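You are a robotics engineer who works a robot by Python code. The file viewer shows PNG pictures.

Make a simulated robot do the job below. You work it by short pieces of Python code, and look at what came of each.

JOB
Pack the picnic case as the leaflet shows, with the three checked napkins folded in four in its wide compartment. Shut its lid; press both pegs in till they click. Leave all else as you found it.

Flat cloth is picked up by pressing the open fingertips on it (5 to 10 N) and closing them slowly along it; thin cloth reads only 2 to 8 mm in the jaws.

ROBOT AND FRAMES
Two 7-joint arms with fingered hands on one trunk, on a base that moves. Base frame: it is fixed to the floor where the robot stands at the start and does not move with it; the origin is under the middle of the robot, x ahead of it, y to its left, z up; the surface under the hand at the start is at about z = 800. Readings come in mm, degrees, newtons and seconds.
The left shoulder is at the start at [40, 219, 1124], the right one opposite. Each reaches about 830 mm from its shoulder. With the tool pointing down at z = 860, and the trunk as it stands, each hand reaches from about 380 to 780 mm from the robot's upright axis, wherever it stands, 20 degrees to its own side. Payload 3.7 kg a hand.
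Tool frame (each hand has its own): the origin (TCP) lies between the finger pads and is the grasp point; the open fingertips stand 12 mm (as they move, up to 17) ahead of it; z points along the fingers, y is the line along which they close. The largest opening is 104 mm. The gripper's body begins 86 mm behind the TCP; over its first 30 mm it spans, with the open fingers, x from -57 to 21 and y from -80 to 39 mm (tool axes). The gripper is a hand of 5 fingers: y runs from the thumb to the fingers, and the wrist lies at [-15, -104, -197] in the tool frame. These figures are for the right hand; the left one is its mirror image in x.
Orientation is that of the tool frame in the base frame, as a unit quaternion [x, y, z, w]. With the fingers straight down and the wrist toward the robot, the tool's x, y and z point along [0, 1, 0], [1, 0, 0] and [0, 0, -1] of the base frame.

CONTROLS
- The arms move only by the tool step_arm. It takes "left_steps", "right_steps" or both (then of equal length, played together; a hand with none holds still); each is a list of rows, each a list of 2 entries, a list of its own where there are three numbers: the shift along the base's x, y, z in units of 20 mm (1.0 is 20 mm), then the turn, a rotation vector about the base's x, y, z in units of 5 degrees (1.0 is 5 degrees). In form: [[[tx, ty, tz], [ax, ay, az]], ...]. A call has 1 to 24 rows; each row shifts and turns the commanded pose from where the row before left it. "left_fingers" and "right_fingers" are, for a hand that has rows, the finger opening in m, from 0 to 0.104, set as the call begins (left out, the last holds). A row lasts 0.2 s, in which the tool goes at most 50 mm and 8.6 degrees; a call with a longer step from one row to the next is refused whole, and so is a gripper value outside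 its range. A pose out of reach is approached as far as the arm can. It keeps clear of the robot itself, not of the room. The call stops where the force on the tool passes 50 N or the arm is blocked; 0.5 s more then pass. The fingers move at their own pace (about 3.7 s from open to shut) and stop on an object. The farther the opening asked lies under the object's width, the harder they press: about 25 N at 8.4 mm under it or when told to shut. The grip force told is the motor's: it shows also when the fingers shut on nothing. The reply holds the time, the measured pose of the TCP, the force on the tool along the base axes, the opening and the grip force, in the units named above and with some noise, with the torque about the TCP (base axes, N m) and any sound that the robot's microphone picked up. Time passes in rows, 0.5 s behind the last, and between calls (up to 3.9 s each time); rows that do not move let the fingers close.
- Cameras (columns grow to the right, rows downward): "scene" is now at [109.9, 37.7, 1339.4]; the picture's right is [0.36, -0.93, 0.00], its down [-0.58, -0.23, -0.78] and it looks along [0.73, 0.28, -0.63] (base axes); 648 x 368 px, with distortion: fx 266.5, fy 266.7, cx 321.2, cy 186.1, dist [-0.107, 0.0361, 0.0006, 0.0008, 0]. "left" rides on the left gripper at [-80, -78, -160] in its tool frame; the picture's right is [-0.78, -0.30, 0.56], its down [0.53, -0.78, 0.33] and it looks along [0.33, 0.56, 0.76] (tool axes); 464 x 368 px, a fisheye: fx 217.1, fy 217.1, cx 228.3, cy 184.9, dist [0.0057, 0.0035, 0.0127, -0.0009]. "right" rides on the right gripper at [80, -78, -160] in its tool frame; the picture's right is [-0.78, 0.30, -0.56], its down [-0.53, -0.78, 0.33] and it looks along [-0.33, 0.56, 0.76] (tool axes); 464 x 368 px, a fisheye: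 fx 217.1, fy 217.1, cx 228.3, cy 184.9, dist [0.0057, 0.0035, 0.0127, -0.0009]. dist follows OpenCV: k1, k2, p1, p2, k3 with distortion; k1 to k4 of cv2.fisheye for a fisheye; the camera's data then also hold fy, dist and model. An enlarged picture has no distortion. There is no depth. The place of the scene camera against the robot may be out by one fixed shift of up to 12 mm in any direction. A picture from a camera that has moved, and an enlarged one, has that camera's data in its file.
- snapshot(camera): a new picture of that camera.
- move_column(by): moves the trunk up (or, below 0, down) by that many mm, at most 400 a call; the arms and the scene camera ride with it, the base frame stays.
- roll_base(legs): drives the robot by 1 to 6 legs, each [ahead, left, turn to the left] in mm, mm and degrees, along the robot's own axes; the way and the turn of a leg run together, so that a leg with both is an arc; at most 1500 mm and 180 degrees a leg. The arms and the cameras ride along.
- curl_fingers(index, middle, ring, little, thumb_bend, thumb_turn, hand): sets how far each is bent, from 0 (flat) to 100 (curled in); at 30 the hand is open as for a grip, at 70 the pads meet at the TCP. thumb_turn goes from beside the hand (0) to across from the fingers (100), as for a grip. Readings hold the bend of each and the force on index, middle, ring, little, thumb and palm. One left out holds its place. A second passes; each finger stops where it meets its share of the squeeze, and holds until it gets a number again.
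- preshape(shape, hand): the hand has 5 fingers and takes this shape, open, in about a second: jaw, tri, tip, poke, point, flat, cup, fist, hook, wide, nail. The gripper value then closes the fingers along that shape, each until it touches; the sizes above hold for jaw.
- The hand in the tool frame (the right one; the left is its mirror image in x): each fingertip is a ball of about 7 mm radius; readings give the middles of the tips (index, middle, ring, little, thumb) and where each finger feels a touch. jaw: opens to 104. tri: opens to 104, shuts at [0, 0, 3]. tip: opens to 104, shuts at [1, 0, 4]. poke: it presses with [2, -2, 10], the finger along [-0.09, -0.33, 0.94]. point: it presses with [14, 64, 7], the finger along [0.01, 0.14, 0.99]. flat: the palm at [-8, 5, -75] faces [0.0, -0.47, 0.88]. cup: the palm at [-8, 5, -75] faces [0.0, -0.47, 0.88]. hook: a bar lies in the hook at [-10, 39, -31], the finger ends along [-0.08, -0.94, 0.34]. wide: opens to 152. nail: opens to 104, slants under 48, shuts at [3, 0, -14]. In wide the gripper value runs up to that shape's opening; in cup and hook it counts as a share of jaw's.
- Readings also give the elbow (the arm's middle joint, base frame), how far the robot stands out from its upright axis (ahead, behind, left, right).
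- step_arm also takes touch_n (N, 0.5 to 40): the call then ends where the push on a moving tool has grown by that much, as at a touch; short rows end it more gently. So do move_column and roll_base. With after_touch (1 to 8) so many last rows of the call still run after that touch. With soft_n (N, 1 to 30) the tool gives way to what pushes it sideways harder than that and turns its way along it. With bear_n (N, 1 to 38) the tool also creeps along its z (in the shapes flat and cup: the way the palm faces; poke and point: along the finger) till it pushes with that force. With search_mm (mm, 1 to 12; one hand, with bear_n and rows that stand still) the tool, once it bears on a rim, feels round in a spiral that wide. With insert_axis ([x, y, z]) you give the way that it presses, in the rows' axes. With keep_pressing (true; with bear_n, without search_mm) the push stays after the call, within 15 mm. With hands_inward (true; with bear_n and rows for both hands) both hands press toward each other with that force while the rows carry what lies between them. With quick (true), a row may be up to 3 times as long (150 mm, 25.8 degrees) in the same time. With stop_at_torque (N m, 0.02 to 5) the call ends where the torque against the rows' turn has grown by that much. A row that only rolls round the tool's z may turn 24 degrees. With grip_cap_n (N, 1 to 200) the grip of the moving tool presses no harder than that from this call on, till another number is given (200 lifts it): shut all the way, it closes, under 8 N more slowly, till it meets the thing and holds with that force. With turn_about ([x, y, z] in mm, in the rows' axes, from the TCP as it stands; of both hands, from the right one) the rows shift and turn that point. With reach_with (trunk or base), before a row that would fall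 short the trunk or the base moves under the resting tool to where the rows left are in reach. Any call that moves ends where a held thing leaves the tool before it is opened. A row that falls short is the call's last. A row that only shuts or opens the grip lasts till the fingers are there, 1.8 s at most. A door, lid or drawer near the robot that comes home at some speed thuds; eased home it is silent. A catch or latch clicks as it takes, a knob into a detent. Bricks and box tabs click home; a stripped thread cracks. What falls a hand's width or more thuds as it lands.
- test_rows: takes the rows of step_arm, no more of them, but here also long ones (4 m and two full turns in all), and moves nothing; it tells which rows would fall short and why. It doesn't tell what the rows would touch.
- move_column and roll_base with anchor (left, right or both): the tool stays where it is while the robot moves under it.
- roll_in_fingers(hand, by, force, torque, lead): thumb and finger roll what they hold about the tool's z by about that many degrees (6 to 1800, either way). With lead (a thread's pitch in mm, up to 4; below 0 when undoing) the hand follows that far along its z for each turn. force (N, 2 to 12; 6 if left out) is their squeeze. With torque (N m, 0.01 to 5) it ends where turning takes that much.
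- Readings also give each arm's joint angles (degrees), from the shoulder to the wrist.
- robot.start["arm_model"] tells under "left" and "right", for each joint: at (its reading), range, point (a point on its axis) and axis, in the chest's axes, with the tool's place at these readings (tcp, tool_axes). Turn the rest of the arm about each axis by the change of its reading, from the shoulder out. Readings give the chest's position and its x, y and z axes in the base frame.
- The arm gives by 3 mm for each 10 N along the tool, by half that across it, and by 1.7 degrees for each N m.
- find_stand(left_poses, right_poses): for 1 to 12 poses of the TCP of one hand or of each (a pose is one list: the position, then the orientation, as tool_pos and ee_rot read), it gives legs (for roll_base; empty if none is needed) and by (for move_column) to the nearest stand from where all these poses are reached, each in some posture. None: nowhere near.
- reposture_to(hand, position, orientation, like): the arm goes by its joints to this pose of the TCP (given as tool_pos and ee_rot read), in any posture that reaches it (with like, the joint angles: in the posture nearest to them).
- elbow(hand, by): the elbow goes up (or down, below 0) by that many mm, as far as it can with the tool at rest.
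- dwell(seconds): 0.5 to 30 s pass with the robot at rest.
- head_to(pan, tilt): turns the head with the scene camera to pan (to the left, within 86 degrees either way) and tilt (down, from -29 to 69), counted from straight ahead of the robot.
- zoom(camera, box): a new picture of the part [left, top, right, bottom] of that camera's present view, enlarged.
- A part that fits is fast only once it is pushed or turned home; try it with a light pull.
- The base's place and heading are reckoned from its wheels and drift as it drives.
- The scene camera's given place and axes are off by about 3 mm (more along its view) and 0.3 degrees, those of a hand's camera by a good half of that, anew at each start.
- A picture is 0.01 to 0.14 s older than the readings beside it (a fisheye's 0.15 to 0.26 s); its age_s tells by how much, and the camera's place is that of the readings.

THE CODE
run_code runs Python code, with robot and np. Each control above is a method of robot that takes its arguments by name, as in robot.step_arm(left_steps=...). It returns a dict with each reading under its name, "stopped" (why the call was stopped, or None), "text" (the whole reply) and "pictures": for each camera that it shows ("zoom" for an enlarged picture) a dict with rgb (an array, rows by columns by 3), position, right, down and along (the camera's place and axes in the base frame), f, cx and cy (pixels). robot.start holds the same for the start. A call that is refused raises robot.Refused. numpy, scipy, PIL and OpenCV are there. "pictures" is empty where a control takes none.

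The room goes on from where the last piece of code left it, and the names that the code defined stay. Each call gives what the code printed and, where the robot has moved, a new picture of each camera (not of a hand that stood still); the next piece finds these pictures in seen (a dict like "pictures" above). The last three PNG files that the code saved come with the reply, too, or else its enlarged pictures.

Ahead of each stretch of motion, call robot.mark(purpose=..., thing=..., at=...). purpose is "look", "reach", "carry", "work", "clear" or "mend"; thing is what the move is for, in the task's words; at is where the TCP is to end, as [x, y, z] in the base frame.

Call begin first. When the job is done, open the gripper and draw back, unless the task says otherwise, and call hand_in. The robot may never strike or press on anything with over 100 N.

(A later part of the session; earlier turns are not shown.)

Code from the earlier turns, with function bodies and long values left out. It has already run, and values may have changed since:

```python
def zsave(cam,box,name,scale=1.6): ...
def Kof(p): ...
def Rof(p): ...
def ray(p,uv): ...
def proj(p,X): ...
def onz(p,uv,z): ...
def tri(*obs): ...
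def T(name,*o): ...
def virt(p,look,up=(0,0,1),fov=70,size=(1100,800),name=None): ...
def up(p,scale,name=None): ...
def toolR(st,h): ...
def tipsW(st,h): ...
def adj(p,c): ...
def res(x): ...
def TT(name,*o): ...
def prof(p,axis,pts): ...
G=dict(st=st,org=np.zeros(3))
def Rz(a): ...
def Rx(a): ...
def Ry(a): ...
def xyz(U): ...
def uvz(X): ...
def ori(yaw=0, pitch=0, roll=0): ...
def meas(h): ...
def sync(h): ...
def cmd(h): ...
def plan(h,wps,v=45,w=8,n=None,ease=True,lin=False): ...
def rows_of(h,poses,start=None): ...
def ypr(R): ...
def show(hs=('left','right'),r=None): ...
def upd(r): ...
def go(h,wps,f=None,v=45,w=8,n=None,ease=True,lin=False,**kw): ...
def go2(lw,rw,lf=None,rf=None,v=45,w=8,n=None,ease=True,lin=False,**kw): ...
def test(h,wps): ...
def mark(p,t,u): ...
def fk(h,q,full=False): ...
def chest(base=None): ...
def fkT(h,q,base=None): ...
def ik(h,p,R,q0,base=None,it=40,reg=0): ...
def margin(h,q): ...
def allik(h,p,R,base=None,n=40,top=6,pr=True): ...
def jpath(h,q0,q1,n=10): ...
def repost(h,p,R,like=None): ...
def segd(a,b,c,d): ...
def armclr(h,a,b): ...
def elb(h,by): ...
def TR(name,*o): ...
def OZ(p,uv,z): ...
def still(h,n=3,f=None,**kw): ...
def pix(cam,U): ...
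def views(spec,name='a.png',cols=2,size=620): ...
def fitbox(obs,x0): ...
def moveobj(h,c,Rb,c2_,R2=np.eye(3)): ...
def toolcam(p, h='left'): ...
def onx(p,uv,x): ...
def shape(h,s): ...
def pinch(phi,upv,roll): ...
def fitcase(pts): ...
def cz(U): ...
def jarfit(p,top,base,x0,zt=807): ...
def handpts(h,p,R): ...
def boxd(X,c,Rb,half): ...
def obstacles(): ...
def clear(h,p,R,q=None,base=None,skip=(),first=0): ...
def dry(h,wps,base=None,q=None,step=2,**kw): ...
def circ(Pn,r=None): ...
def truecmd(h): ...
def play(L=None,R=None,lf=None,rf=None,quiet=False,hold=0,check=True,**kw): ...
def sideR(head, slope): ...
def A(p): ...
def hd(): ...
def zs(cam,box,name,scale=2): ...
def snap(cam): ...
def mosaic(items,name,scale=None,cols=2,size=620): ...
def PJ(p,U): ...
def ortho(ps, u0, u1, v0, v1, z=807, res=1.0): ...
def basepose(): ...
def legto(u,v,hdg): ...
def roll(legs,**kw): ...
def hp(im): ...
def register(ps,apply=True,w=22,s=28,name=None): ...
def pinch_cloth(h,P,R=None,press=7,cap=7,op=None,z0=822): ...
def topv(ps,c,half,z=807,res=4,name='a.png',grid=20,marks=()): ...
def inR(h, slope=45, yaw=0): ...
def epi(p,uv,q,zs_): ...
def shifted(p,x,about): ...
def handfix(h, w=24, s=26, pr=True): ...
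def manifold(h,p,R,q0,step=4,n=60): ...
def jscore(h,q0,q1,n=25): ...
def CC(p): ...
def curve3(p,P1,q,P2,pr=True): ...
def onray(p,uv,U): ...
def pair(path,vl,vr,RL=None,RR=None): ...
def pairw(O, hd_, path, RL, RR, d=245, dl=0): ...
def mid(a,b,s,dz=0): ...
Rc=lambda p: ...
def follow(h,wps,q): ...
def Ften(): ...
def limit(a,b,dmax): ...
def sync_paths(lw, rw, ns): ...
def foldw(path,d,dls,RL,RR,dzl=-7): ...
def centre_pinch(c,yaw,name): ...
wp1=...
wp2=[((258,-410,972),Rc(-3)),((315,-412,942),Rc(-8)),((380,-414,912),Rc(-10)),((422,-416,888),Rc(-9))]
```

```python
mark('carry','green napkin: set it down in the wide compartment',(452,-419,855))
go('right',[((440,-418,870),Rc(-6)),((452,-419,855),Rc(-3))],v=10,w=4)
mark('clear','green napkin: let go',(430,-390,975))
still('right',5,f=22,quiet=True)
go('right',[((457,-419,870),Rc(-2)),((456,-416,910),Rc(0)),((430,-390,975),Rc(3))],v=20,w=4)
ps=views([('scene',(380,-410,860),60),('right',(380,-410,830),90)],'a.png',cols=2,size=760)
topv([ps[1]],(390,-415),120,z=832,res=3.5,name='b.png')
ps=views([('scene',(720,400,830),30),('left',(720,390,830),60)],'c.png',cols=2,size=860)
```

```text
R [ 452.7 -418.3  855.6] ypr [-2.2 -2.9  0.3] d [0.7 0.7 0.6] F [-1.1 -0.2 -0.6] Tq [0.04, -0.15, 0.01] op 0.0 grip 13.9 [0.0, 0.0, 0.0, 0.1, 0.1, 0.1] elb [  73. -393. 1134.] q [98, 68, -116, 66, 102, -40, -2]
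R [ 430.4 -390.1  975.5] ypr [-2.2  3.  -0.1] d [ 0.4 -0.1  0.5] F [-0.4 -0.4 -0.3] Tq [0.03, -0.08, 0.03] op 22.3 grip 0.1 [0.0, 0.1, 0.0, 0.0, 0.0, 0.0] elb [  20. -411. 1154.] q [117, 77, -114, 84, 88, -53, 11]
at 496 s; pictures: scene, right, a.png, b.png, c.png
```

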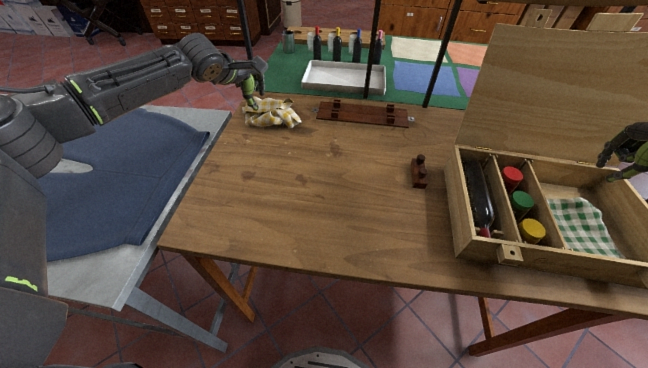

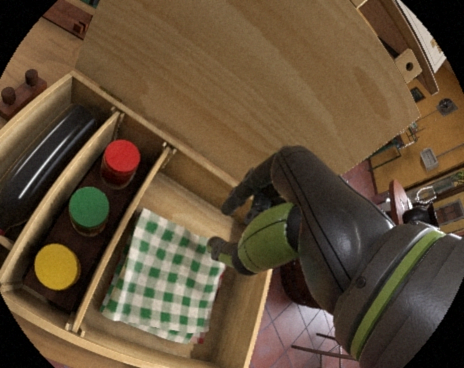

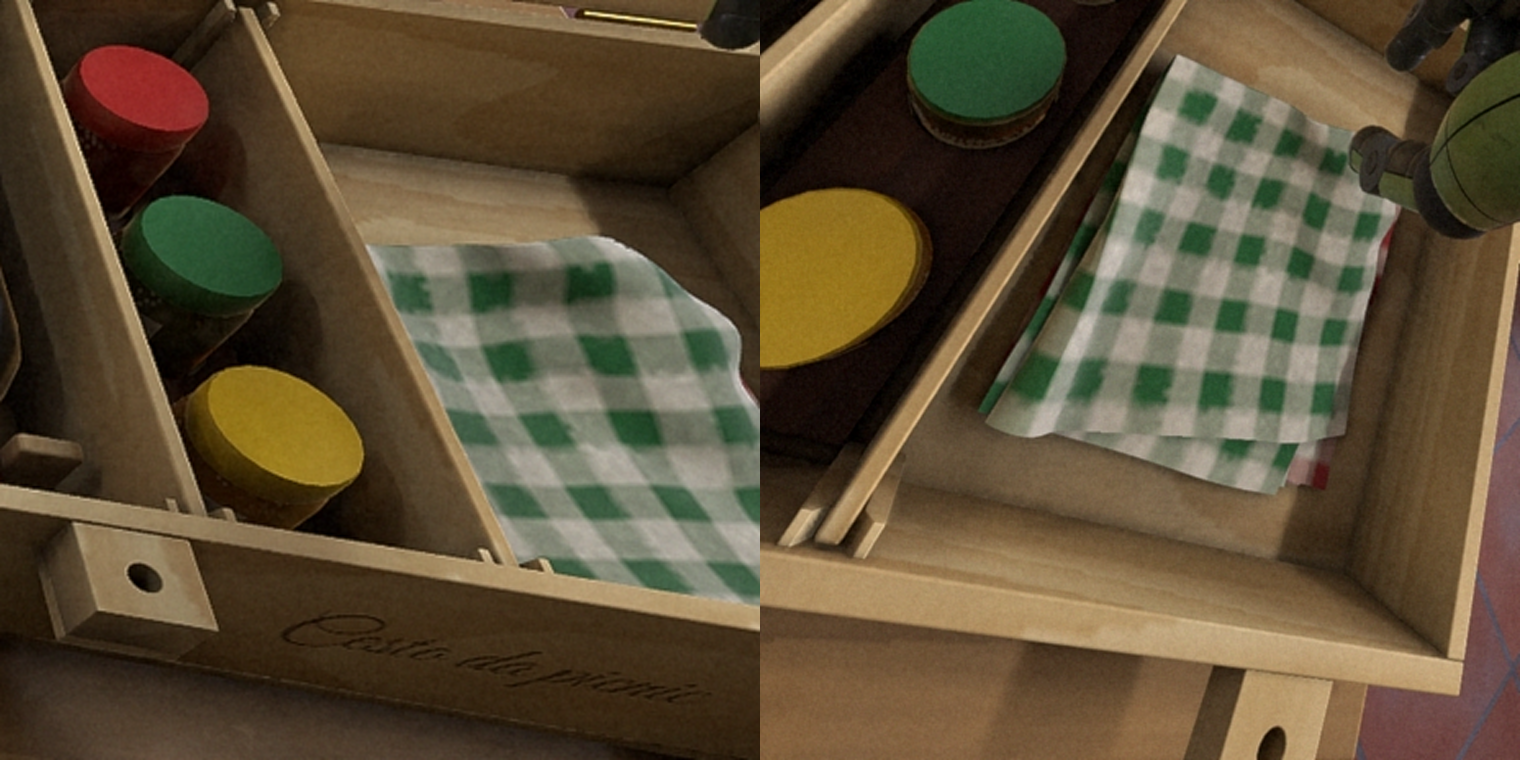

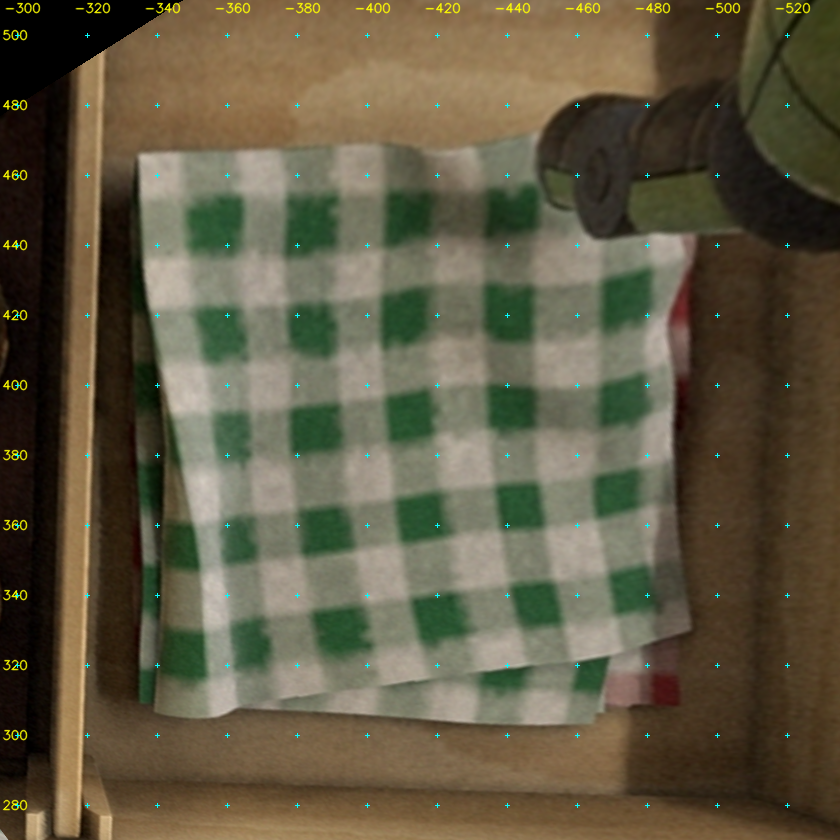

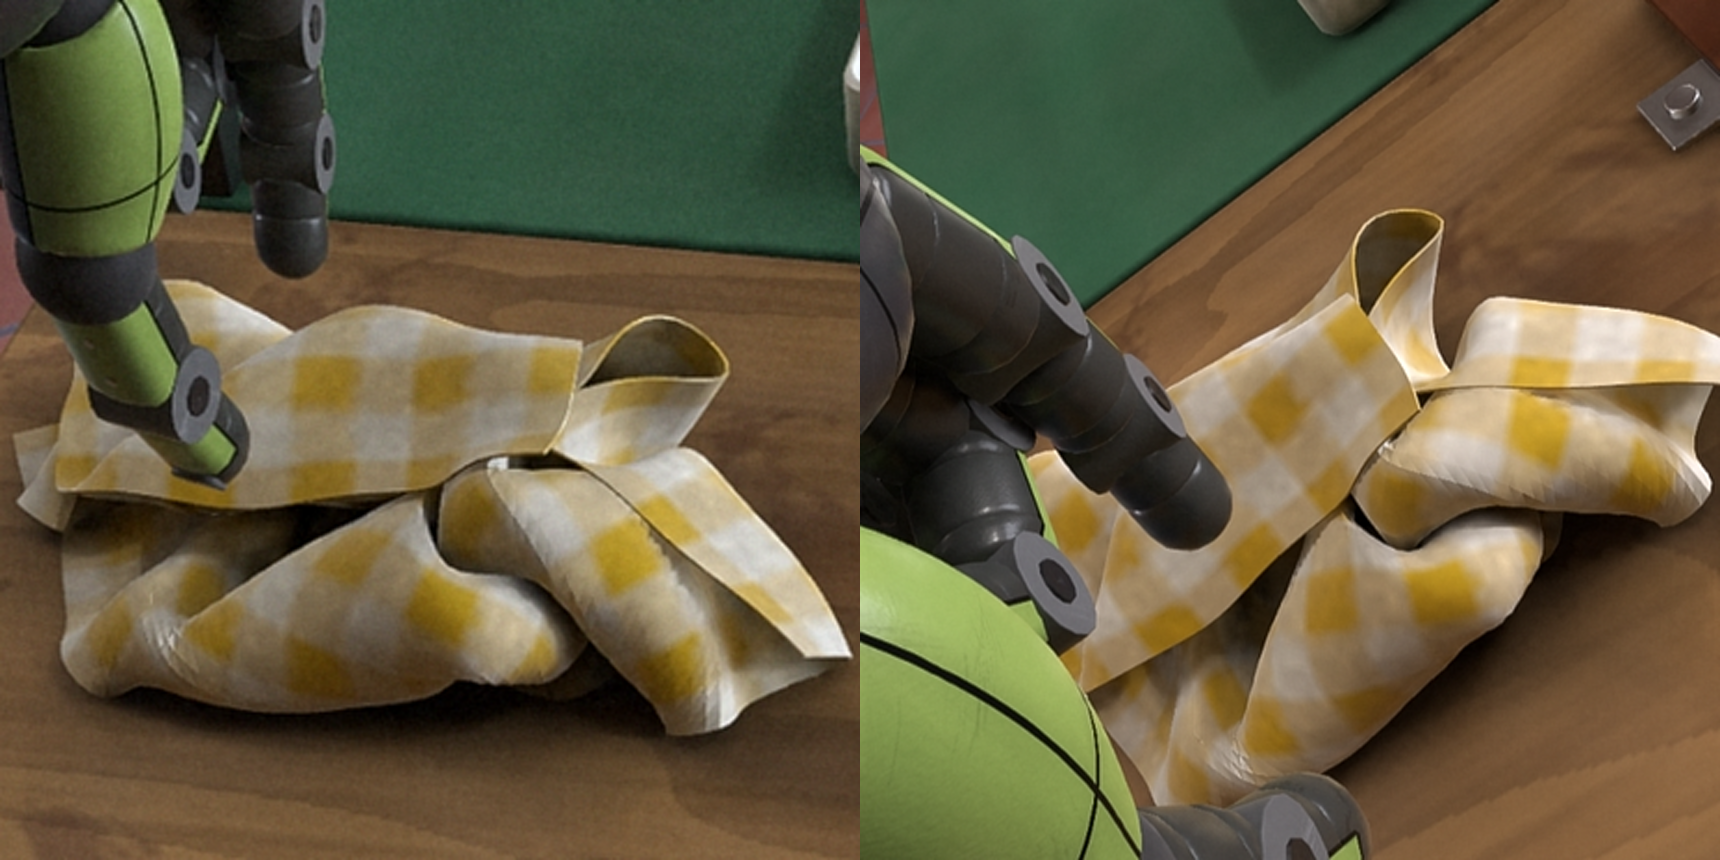

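```python
ps=views([('scene',(380,-430,835),42),('right',(380,-430,835),70)],'a.png',cols=2,size=860)
fx=handfix('right')
print(PJ(ps[0],(330,-492,830)),PJ(ps[1],(330,-492,830)))
```

```text
right marks 5 shift [  1.9   7.3 -24.4] turn [ 0.6  0.4 -0.1] res [10.9  0.  25.1 32.7  5.1]
[996.8 688.1] [1464.1  547.6]
at 496 s; pictures: a.png
```

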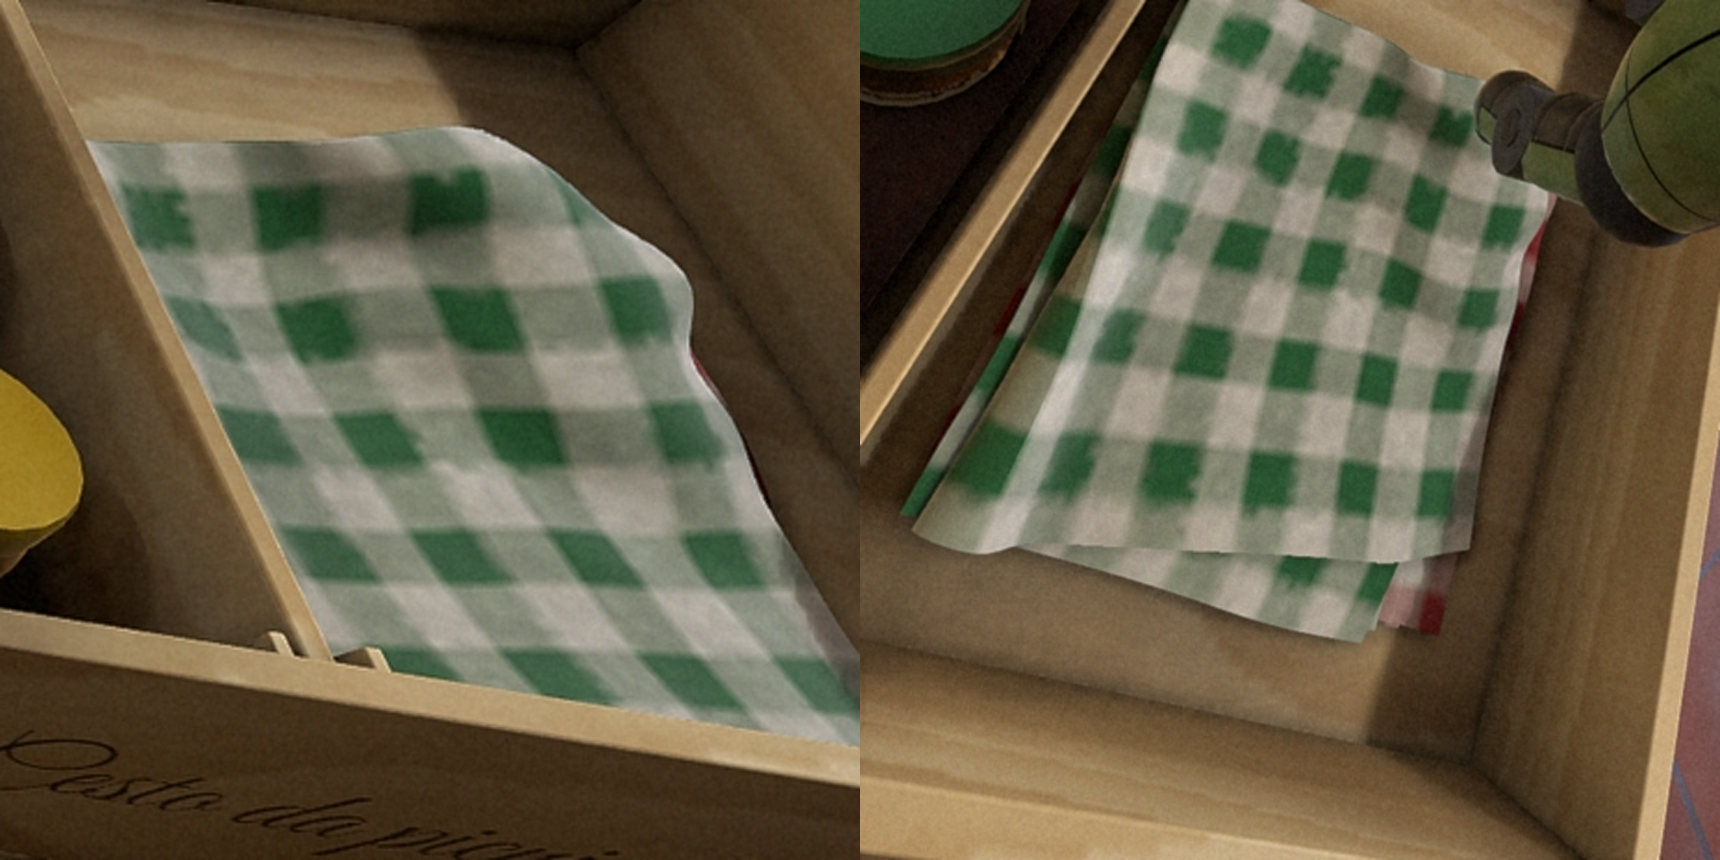

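```python
ab=np.array(G['st']['right_tool_pos']); fxr=(np.r_[G['RT']@np.array([-4,3,-6.]),0,0,0],ab)
pr_=shifted(ps[1],*fxr)
pairs={'r1c4':((450,200),(1450,125)),'r1c3':((288,215),(1380,97)),'r2c4':((478,318),(1424,200)),'r2c5':((637,310),(1505,226)),'r3c4':((524,437),(1400,281)),'r3c5':((690,432),(1479,308)),'r4c4':((595,560),(1376,378)),'r4c5':((725,560),(1452,389)),'r4c3':((462,556),(1294,365)),'r5c4':((696,680),(1356,488)),'r5c3':((555,675),(1268,480))}
for k,(a,b) in pairs.items(): TR(k,(ps[0],a),(pr_,b))
print('floor corner',OZ(pr_,(1472,765),815),cz((264.5,-518,815)))
for n,uv in dict(top=(1470,549),second=(1362,641),third=(1377,629),red=(1440,635)).items(): print(n,OZ(pr_,uv,828))
```

```text
r1c4 [ 440.9 -431.9  839.5] [0.9 0.9]
r1c3 [ 444.1 -408.5  824.3] [1.1 1.1]
r2c4 [ 417.5 -437.5  825.4] [0.6 0.6]
r2c5 [ 419.4 -468.2  831.9] [0.3 0.3]
r3c4 [ 392.  -442.8  815.3] [0.4 0.4]
r3c5 [ 392.1 -471.2  824. ] [0.1 0.1]
r4c4 [ 362.9 -446.9  811.2] [0.1 0.1]
r4c5 [ 367.2 -476.1  811. ] [0.5 0.5]
r4c3 [ 359.  -417.5  811.7] [0.1 0.1]
r5c4 [ 333.2 -450.7  813.4] [0.5 0.5]
r5c3 [ 329.5 -421.4  813.6] [0.8 0.8]
floor corner [ 275.7 -515.6  815. ] [ 269.4 -511.7  815. ]
top [ 326.3 -488.8  828. ]
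second [ 300.  -460.6  828. ]
third [ 303.2 -464.2  828. ]
red [ 304.9 -485.6  828. ]
at 496 s; pictures: none, as the robot has not moved
```

```python
fl=handfix('left')
ps=views([('scene',(705,345,835),22),('left',(705,345,835),42)],'a.png',cols=2,size=860)
pl_=shifted(ps[1],*fl)
print(G['st']['stands out'],G['st']['trunk travel left (down, up)'])
```

```text
left marks 10 shift [-4.2  3.1  4.6] turn [-0.2 -0.1  0.2] res [0.3 0.2 0.1 0.6 0.5 0.5 0.3 0.2 0.5 5.7]
[720.0, 370.0, 500.0, 580.0] [-360.0, 112.0]
at 496 s; pictures: a.png
```

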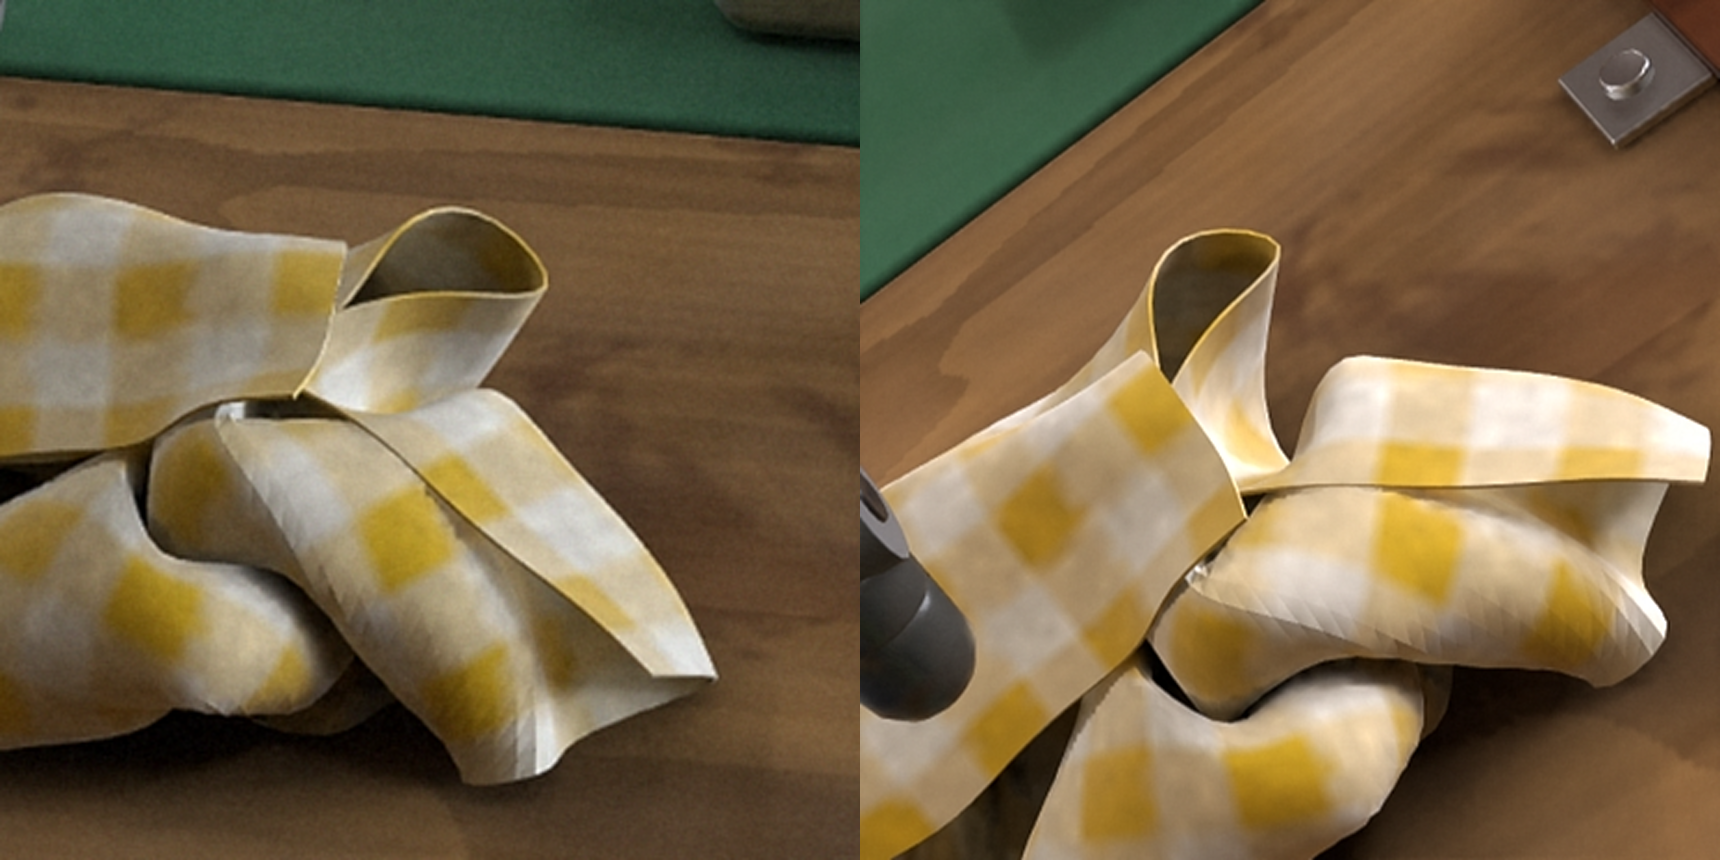

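```python
TR('corner',(ps[0],(652,676)),(pl_,(1704,482)))
TR('fold',(ps[0],(718,680)),(pl_,(1710,430)))
TR('sqA',(ps[0],(592,600)),(pl_,(1600,462)))
TR('sqB',(ps[0],(462,490)),(pl_,(1420,463)))
TR('foldfar',(ps[0],(495,391)),(pl_,(1345,358)))
TR('lobe end',(ps[0],(500,783)),(pl_,(1650,660)))
TR('lobe end2',(ps[0],(462,778)),(pl_,(1598,686)))
TR('lobe sq',(ps[0],(407,540)),(pl_,(1418,548)))
TR('lobe sq2',(ps[0],(472,692)),(pl_,(1580,605)))
TR('valley sq',(ps[0],(555,650)),(pl_,(1565,505)))
TR('edge mid',(ps[0],(565,748)),(pl_,(1643,580)))
TR('top corner',(ps[0],(346,242)),(pl_,(1144,351)))
TR('top fold',(ps[0],(297,396)),(pl_,(1246,519)))
TR('top sq',(ps[0],(152,297)),(pl_,(1040,515)))
```

```text
corner [652.3 296.3 828.6] [0.2 0.2]
fold [670.3 290.  815.3] [0.3 0.3]
sqA [659.3 307.  837.1] [0.1 0.1]
sqB [667.5 328.9 850.1] [0.1 0.1]
foldfar [695.4 330.1 850. ] [0. 0.]
lobe end [638.8 318.6 815.6] [0.7 0.7]
lobe end2 [642.4 326.8 812.5] [0. 0.]
lobe sq [656.2 335.8 847.6] [0.2 0.2]
lobe sq2 [643.4 322.5 829.9] [1.3 1.3]
valley sq [668.6 315.9 820.4] [0.7 0.7]
edge mid [655.9 312.5 810.3] [0.4 0.4]
top corner [702.5 354.8 870.4] [0.3 0.3]
top fold [661.2 352.7 868.8] [0.5 0.5]
top sq [688.1 383.2 867. ] [0.3 0.3]
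at 496 s; pictures: none, as the robot has not moved
```

```python
Ry_=ori(5,42,18); print(Ry_.round(2))
T=np.array([660,306,823.]); tgt=T+17*Ry_[:,1]-4*Ry_[:,2]-np.array([-4,3,4.6])-np.array([.5,1.5,0]); print(tgt)
dirn=Rz(8)@np.array([np.cos(.2),0,-np.sin(.2)])
lw=[((590,310,890),ori(2,32,10)),(tgt-dirn*55,Ry_),(tgt-dirn*30,Ry_)]
q=dry('left',lw+[(tgt,Ry_)],step=2); print(q.round(),fkT('left',q)[2][[3,5]].round())
rw=[((410,-200,1000),inR('right',65,0)),((410,20,1000),inR('right',35,0))]
test('left',lw+[(tgt,Ry_)]);test('right',rw)
```

```text
[[-0.1  0.8  0.7]
 [ 0.9 -0.1  0.3]
 [ 0.3  0.6 -0.7]]
[673.8 298.  832. ]
[571. 360. 944.] e 0 m 51 {}
[581. 326. 913.] e 0 m 50 {}
[604. 296. 861.] e 0 m 49 {'table': (20, 2)}
[660. 296. 835.] e 0 m 42 {'table': (-7, 2)}
[674. 298. 832.] e 0 m 39 {'table': (-10, 2)}
[ 72.  16. -99.  46. -14. -41.  94.] [[ 226.  397. 1022.]
 [ 466.  270.  910.]]
left every row is in reach
left fingertips at the last pose, as now bent (base frame): [[537.0, 535.0, 844.0], [486.0, 512.0, 864.0], [473.0, 521.0, 873.0], [464.0, 527.0, 881.0], [498.0, 527.0, 812.0]]
right every row is in reach
right fingertips at the last pose, as now bent (base frame): [[386.0, 183.0, 999.0], [383.0, 131.0, 1020.0], [386.0, 115.0, 1011.0], [389.0, 103.0, 1005.0], [352.0, 169.0, 998.0]]
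at 496 s; pictures: scene
```

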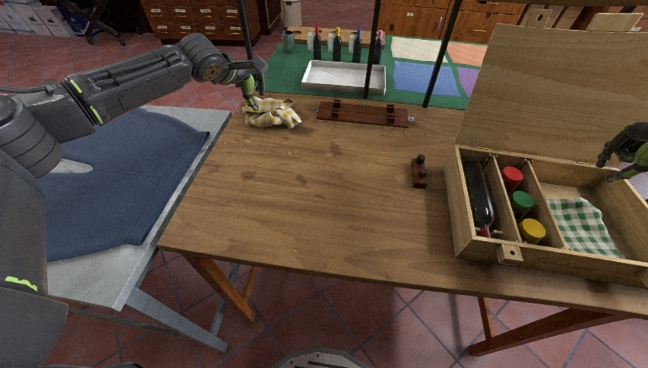

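```python
mark('reach','yellow napkin: its near corner',tgt)
go2(lw,rw,lf=20,rf=22,v=36,w=7)
fx=handfix('right'); fl=handfix('left')
ps=views([('scene',(650,303,828),20),('left',(655,300,828),38),('right',(650,303,828),20)],'a.png',cols=3,size=640)
```

```text
L [645.7 295.9 837.4] ypr [ 5.4 42.6 18.4] d [ 1.   2.1 -0.6] F [-1.4  0.5  0.5] Tq [-0.03, 0.01, -0.09] op 19.4 grip 0.1 [0.0, 0.0, 0.0, 0.0, 0.1, 0.0] elb [ 217.  431. 1023.] q [71, 21, -98, 60, -14, -49, 91]
R [ 411.2   20.3 1000.7] ypr [ 0.6  0.5 55. ] d [1.2 0.3 0.7] F [-1.4 -0.8  1.3] Tq [-0.14, -0.02, -0.07] op 22.3 grip 0.0 [0.0, 0.1, 0.1, 0.1, 0.1, 0.1] elb [ 116. -366. 1163.] q [105, 58, -113, 113, 74, -16, 88]
right marks 11 shift [-5.1  4.2 -8.5] turn [ 0.1  0.6 -0.2] res [ 0.3  0.5  0.4  1.1  0.4  1.1  0.9  0.3  1.3  9.5 21.1]
left marks 6 shift [-3.6  4.2  7.8] turn [1.5 0.7 0.4] res [ 5.4 32.5  0.2  0.4 18.5  4. ]
at 500 s; pictures: scene, right, left, a.png
```

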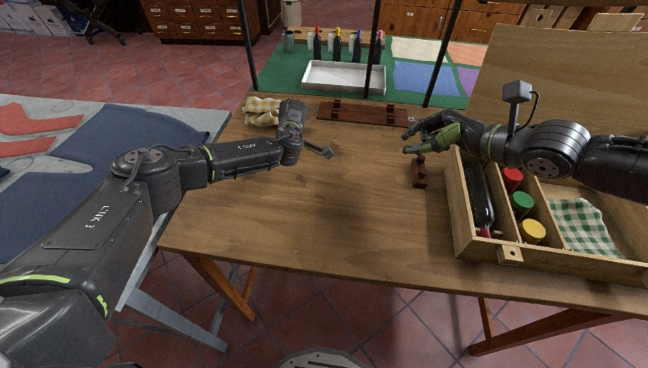

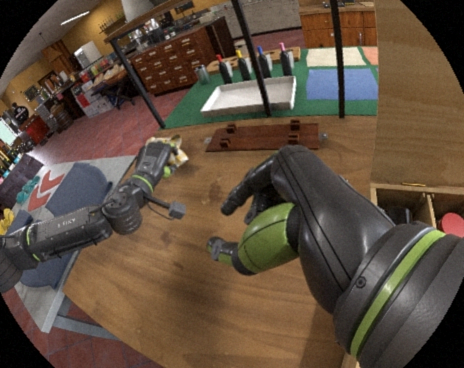

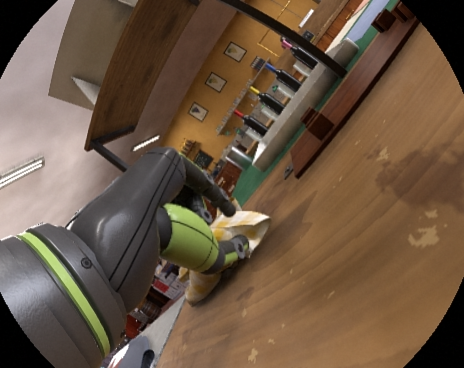

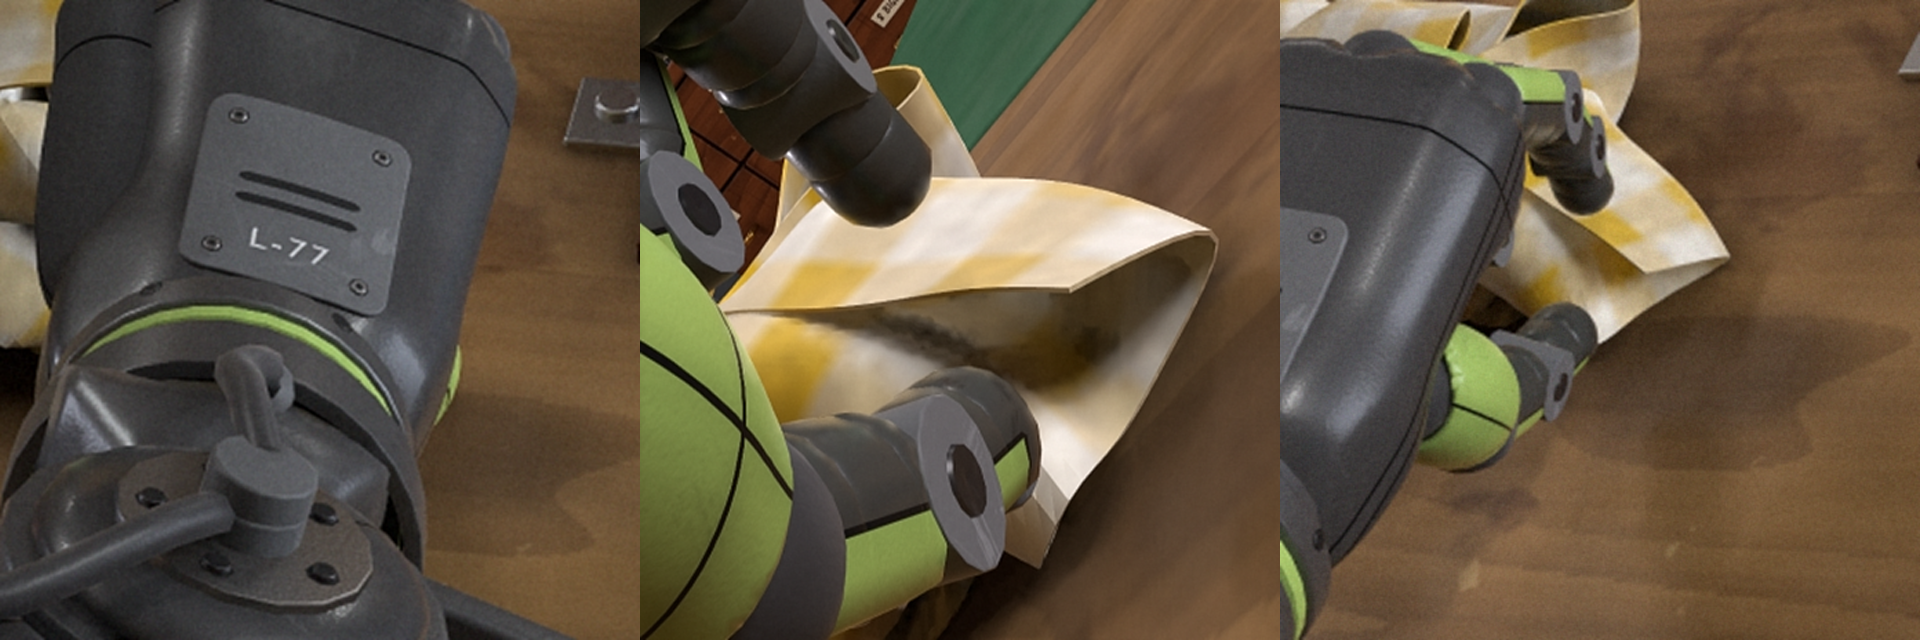

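```python
pr_=shifted(ps[2],*fx); ab=np.array(G['st']['left_tool_pos']); pl_=shifted(ps[1],np.r_[G['RT']@np.array([-4,3,4.6]),0,0,0],ab)
K=TR('corner',(pl_,(1071,292)),(pr_,(1646,272)))
F_=TR('fold',(pl_,(1217,238)),(pr_,(1729,258)))
T_=TR('thumb',(pl_,(972,432)),(pr_,(1565,335)))
I_=TR('index',(pl_,(872,165)),(pr_,(1585,185)))
m=meas('left'); print([(m[0]+m[1]@np.array(G['st']['left_fingertips'][i])+[-4,3,4.6]).round(1) for i in (0,4)])
print('thumb true',T_-K+[652.3,296.3,828.6])
```

```text
corner [658.4 299.2 821.7] [1.7 1.7]
fold [677.5 292.2 806.3] [2.2 2.2]
thumb [632.8 305.6 827.5] [2.1 2.1]
index [658.6 300.  850.3] [1.5 1.5]
[array([656.6, 296.8, 850. ]), array([630. , 302.3, 828.7])]
thumb true [626.8 302.7 834.4]
at 500 s; pictures: none, as the robot has not moved
```

```python
p0=cmd('left')[0]
go('left',[(p0+[12,1,-10],Ry_),(p0+[32,2,-11.5],Ry_)],v=7,touch_n=4,check=False)
ps=views([('left',(665,300,828),38),('right',(660,303,828),20)],'a.png',cols=2,size=640)
```

```text
L [677.4 298.  825.7] ypr [ 5.4 42.4 18.4] d [ 0.7  2.2 -0.8] F [-1.7  0.3  0.5] Tq [-0.02, -0.0, -0.07] op 19.4 grip 0.1 [0.0, 0.0, 0.1, 0.1, 0.0, 0.0] elb [ 224.  393. 1015.] q [70, 14, -97, 44, -16, -40, 94]
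at 502 s; pictures: scene, left, a.png
```

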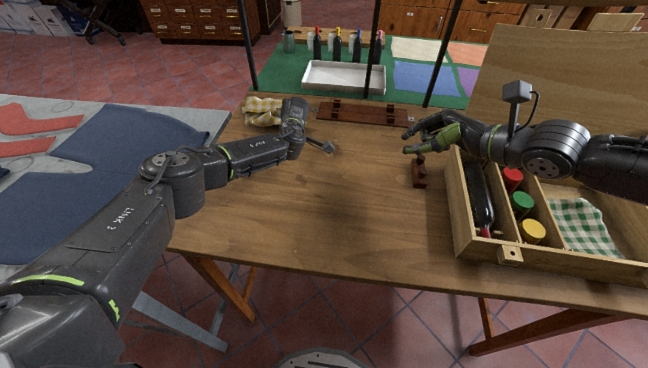

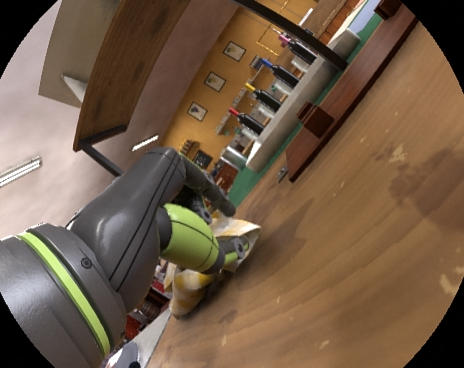

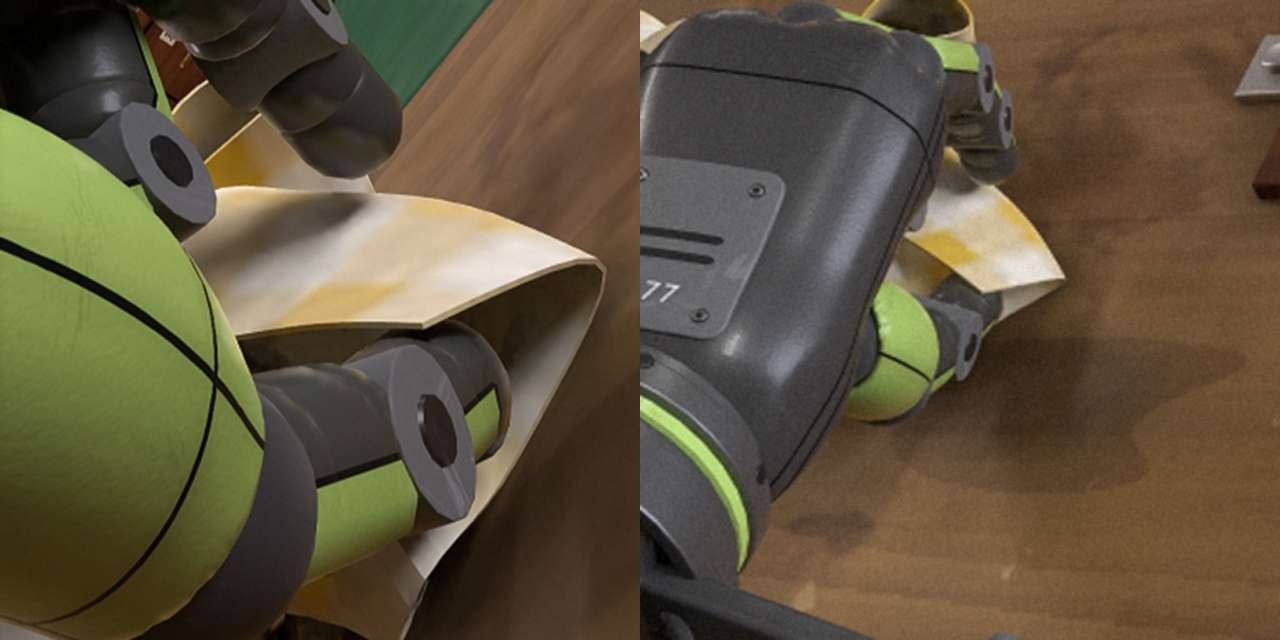

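```python
still('left',6,f=0,grip_cap_n=11)
print(G['st']['left_fingertips'])
mark('work','yellow napkin: lift it by its corner',(640,290,900))
go('left',[((668,296,860),Ry_),((640,288,905),ori(3,34,10))],v=14,w=5)
ps=views([('left',(640,290,895),60),('right',(660,320,870),40),('scene',(660,330,870),40)],'a.png',cols=3,size=640)
```

```text
L [677.5 298.  825.4] ypr [ 5.5 42.6 18.4] d [ 0.8  2.1 -1.1] F [-1.6  0.3  0.4] Tq [-0.01, -0.02, -0.07] op 0.0 grip 10.3 [0.0, 0.0, 0.0, 0.1, 0.1, 0.0] elb [ 224.  392. 1014.] q [70, 14, -97, 44, -16, -40, 94]
[[-5.4, 3.7, 4.5], [8.5, -3.0, -59.7], [24.6, -4.5, -64.5], [36.8, -5.9, -71.0], [1.5, -7.1, 3.8]]
L [640.1 290.3 904.3] ypr [ 3.6 34.6 10.2] d [ 0.1  2.3 -0.7] F [-1.   0.1  0.7] Tq [0.01, 0.04, -0.03] op 0.0 grip 10.8 [0.0, 0.0, 0.0, 0.0, 0.0, 0.0] elb [ 219.  457. 1073.] q [81, 26, -96, 70, 9, -49, 80]
at 507 s; pictures: scene, left, a.png
```

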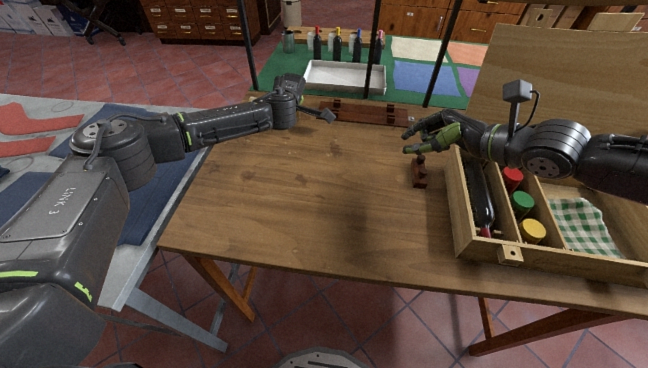

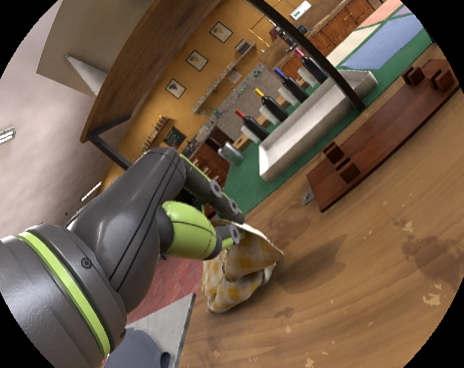

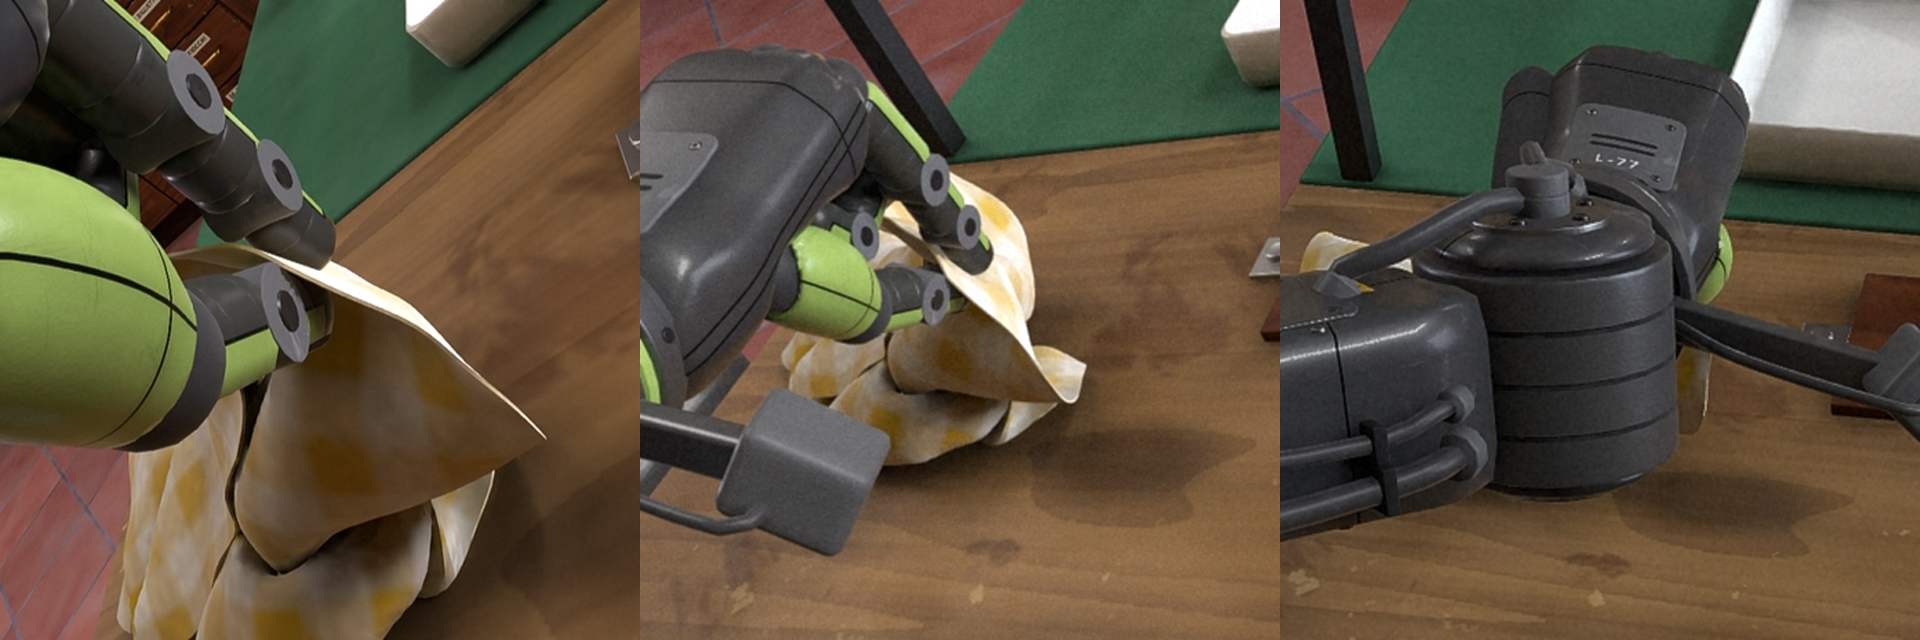

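```python
lw=[((580,270,1020),ori(0,20,-10)),((490,245,1160),ori(0,6,-32)),((425,230,1240),inR('left',48,0))]
test('left',lw); dry('left',lw,step=4)
mark('work','yellow napkin: lift it to let the corners hang',(425,230,1240))
go('left',lw,v=34,w=7,hold=4)
ps=views([('scene',(425,230,1030),100),('right',(425,230,1020),110),('left',(425,230,1000),90)],'a.png',cols=3,size=640)
```

```text
left every row is in reach
left fingertips at the last pose, as now bent (base frame): [[315.0, 371.0, 1240.0], [289.0, 418.0, 1277.0], [282.0, 432.0, 1271.0], [276.0, 443.0, 1267.0], [303.0, 372.0, 1235.0]]
[632. 286. 922.] e 0 m 52 {}
[ 555.  263. 1062.] e 0 m 59 {}
[ 455.  237. 1205.] e 0 m 47 {}
[ 425.  230. 1240.] e 0 m 44 {}
L [ 426.3  233.3 1238.6] ypr [  0.5  -0.1 -41.6] d [ 1.3  3.3 -1.4] F [ 0.6 -0.  -0.9] Tq [-0.06, 0.02, -0.07] op 0.0 grip 11.1 [0.0, 0.0, 0.0, 0.0, 0.0, 0.0] elb [ 152.  544. 1206.] q [109, 45, -68, 88, 97, -72, 64]
at 511 s; pictures: scene, left, a.png
```

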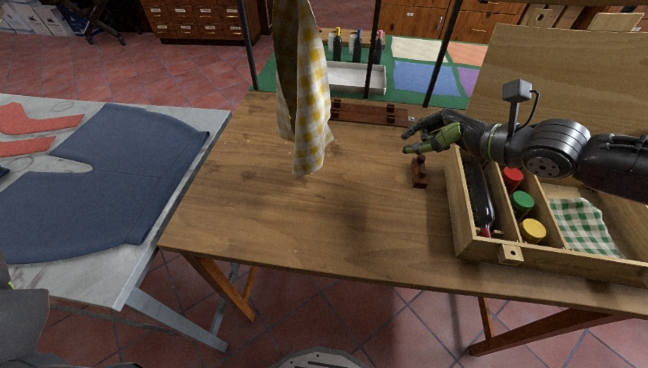

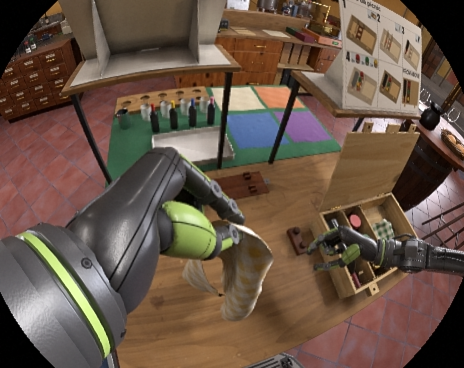

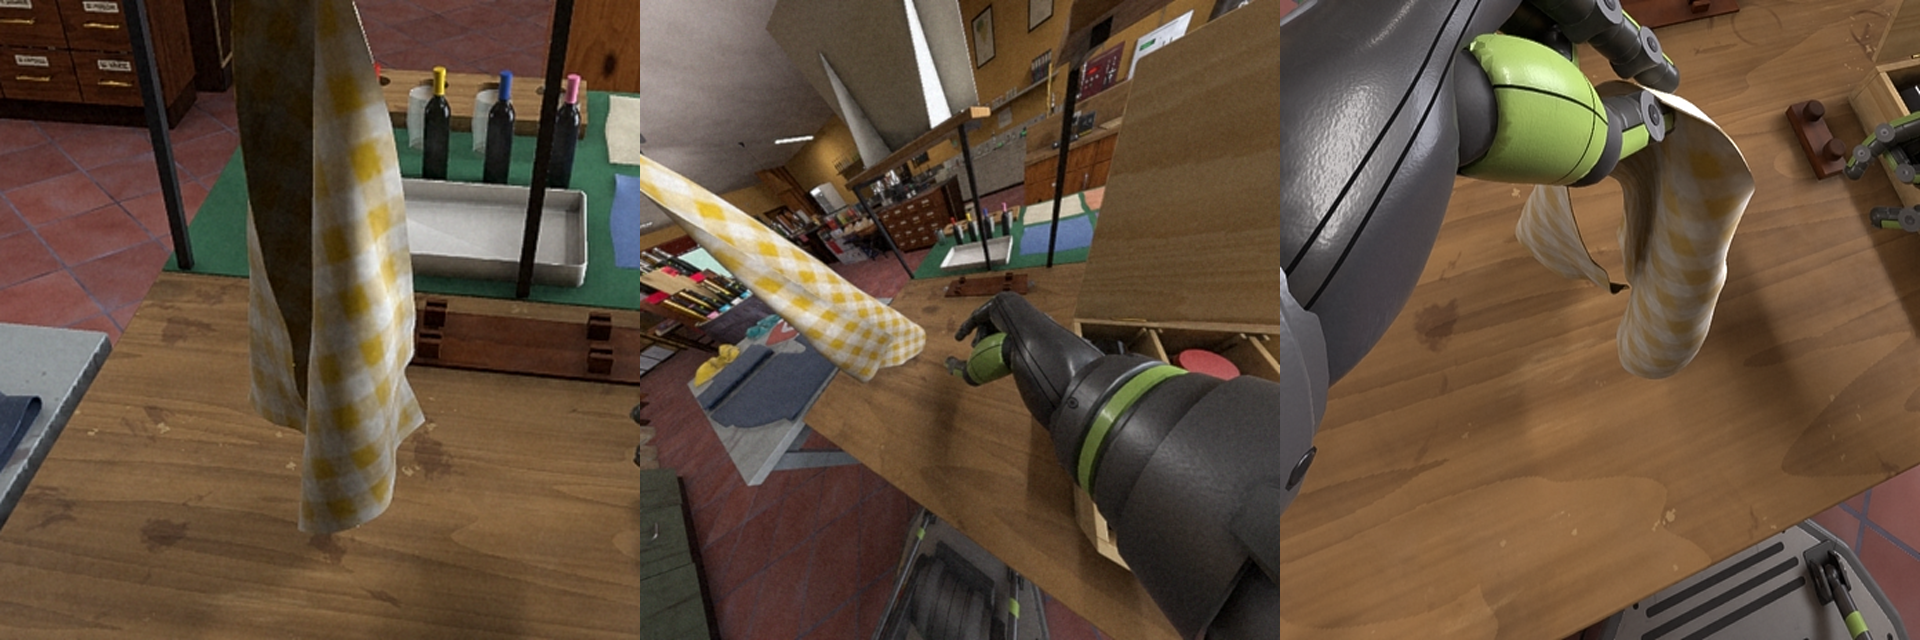

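```python
fx=handfix('right'); fl=handfix('left')
ps=views([('scene',(400,225,960),50),('right',(400,225,960),55),('left',(400,225,960),50)],'a.png',cols=3,size=640)
```

```text
right marks 9 shift [-3.8  3.7 -6.9] turn [-0.1  0.9 -0.2] res [ 0.5  0.5  0.2  0.5  3.1  0.8  0.   0.3 21.8]
left marks 6 shift [-1.8  2.4  1. ] turn [-0.1  0.3 -0. ] res [ 0.5  1.4 19.2  0.5  0.2 13.5]
at 514 s; pictures: a.png
```

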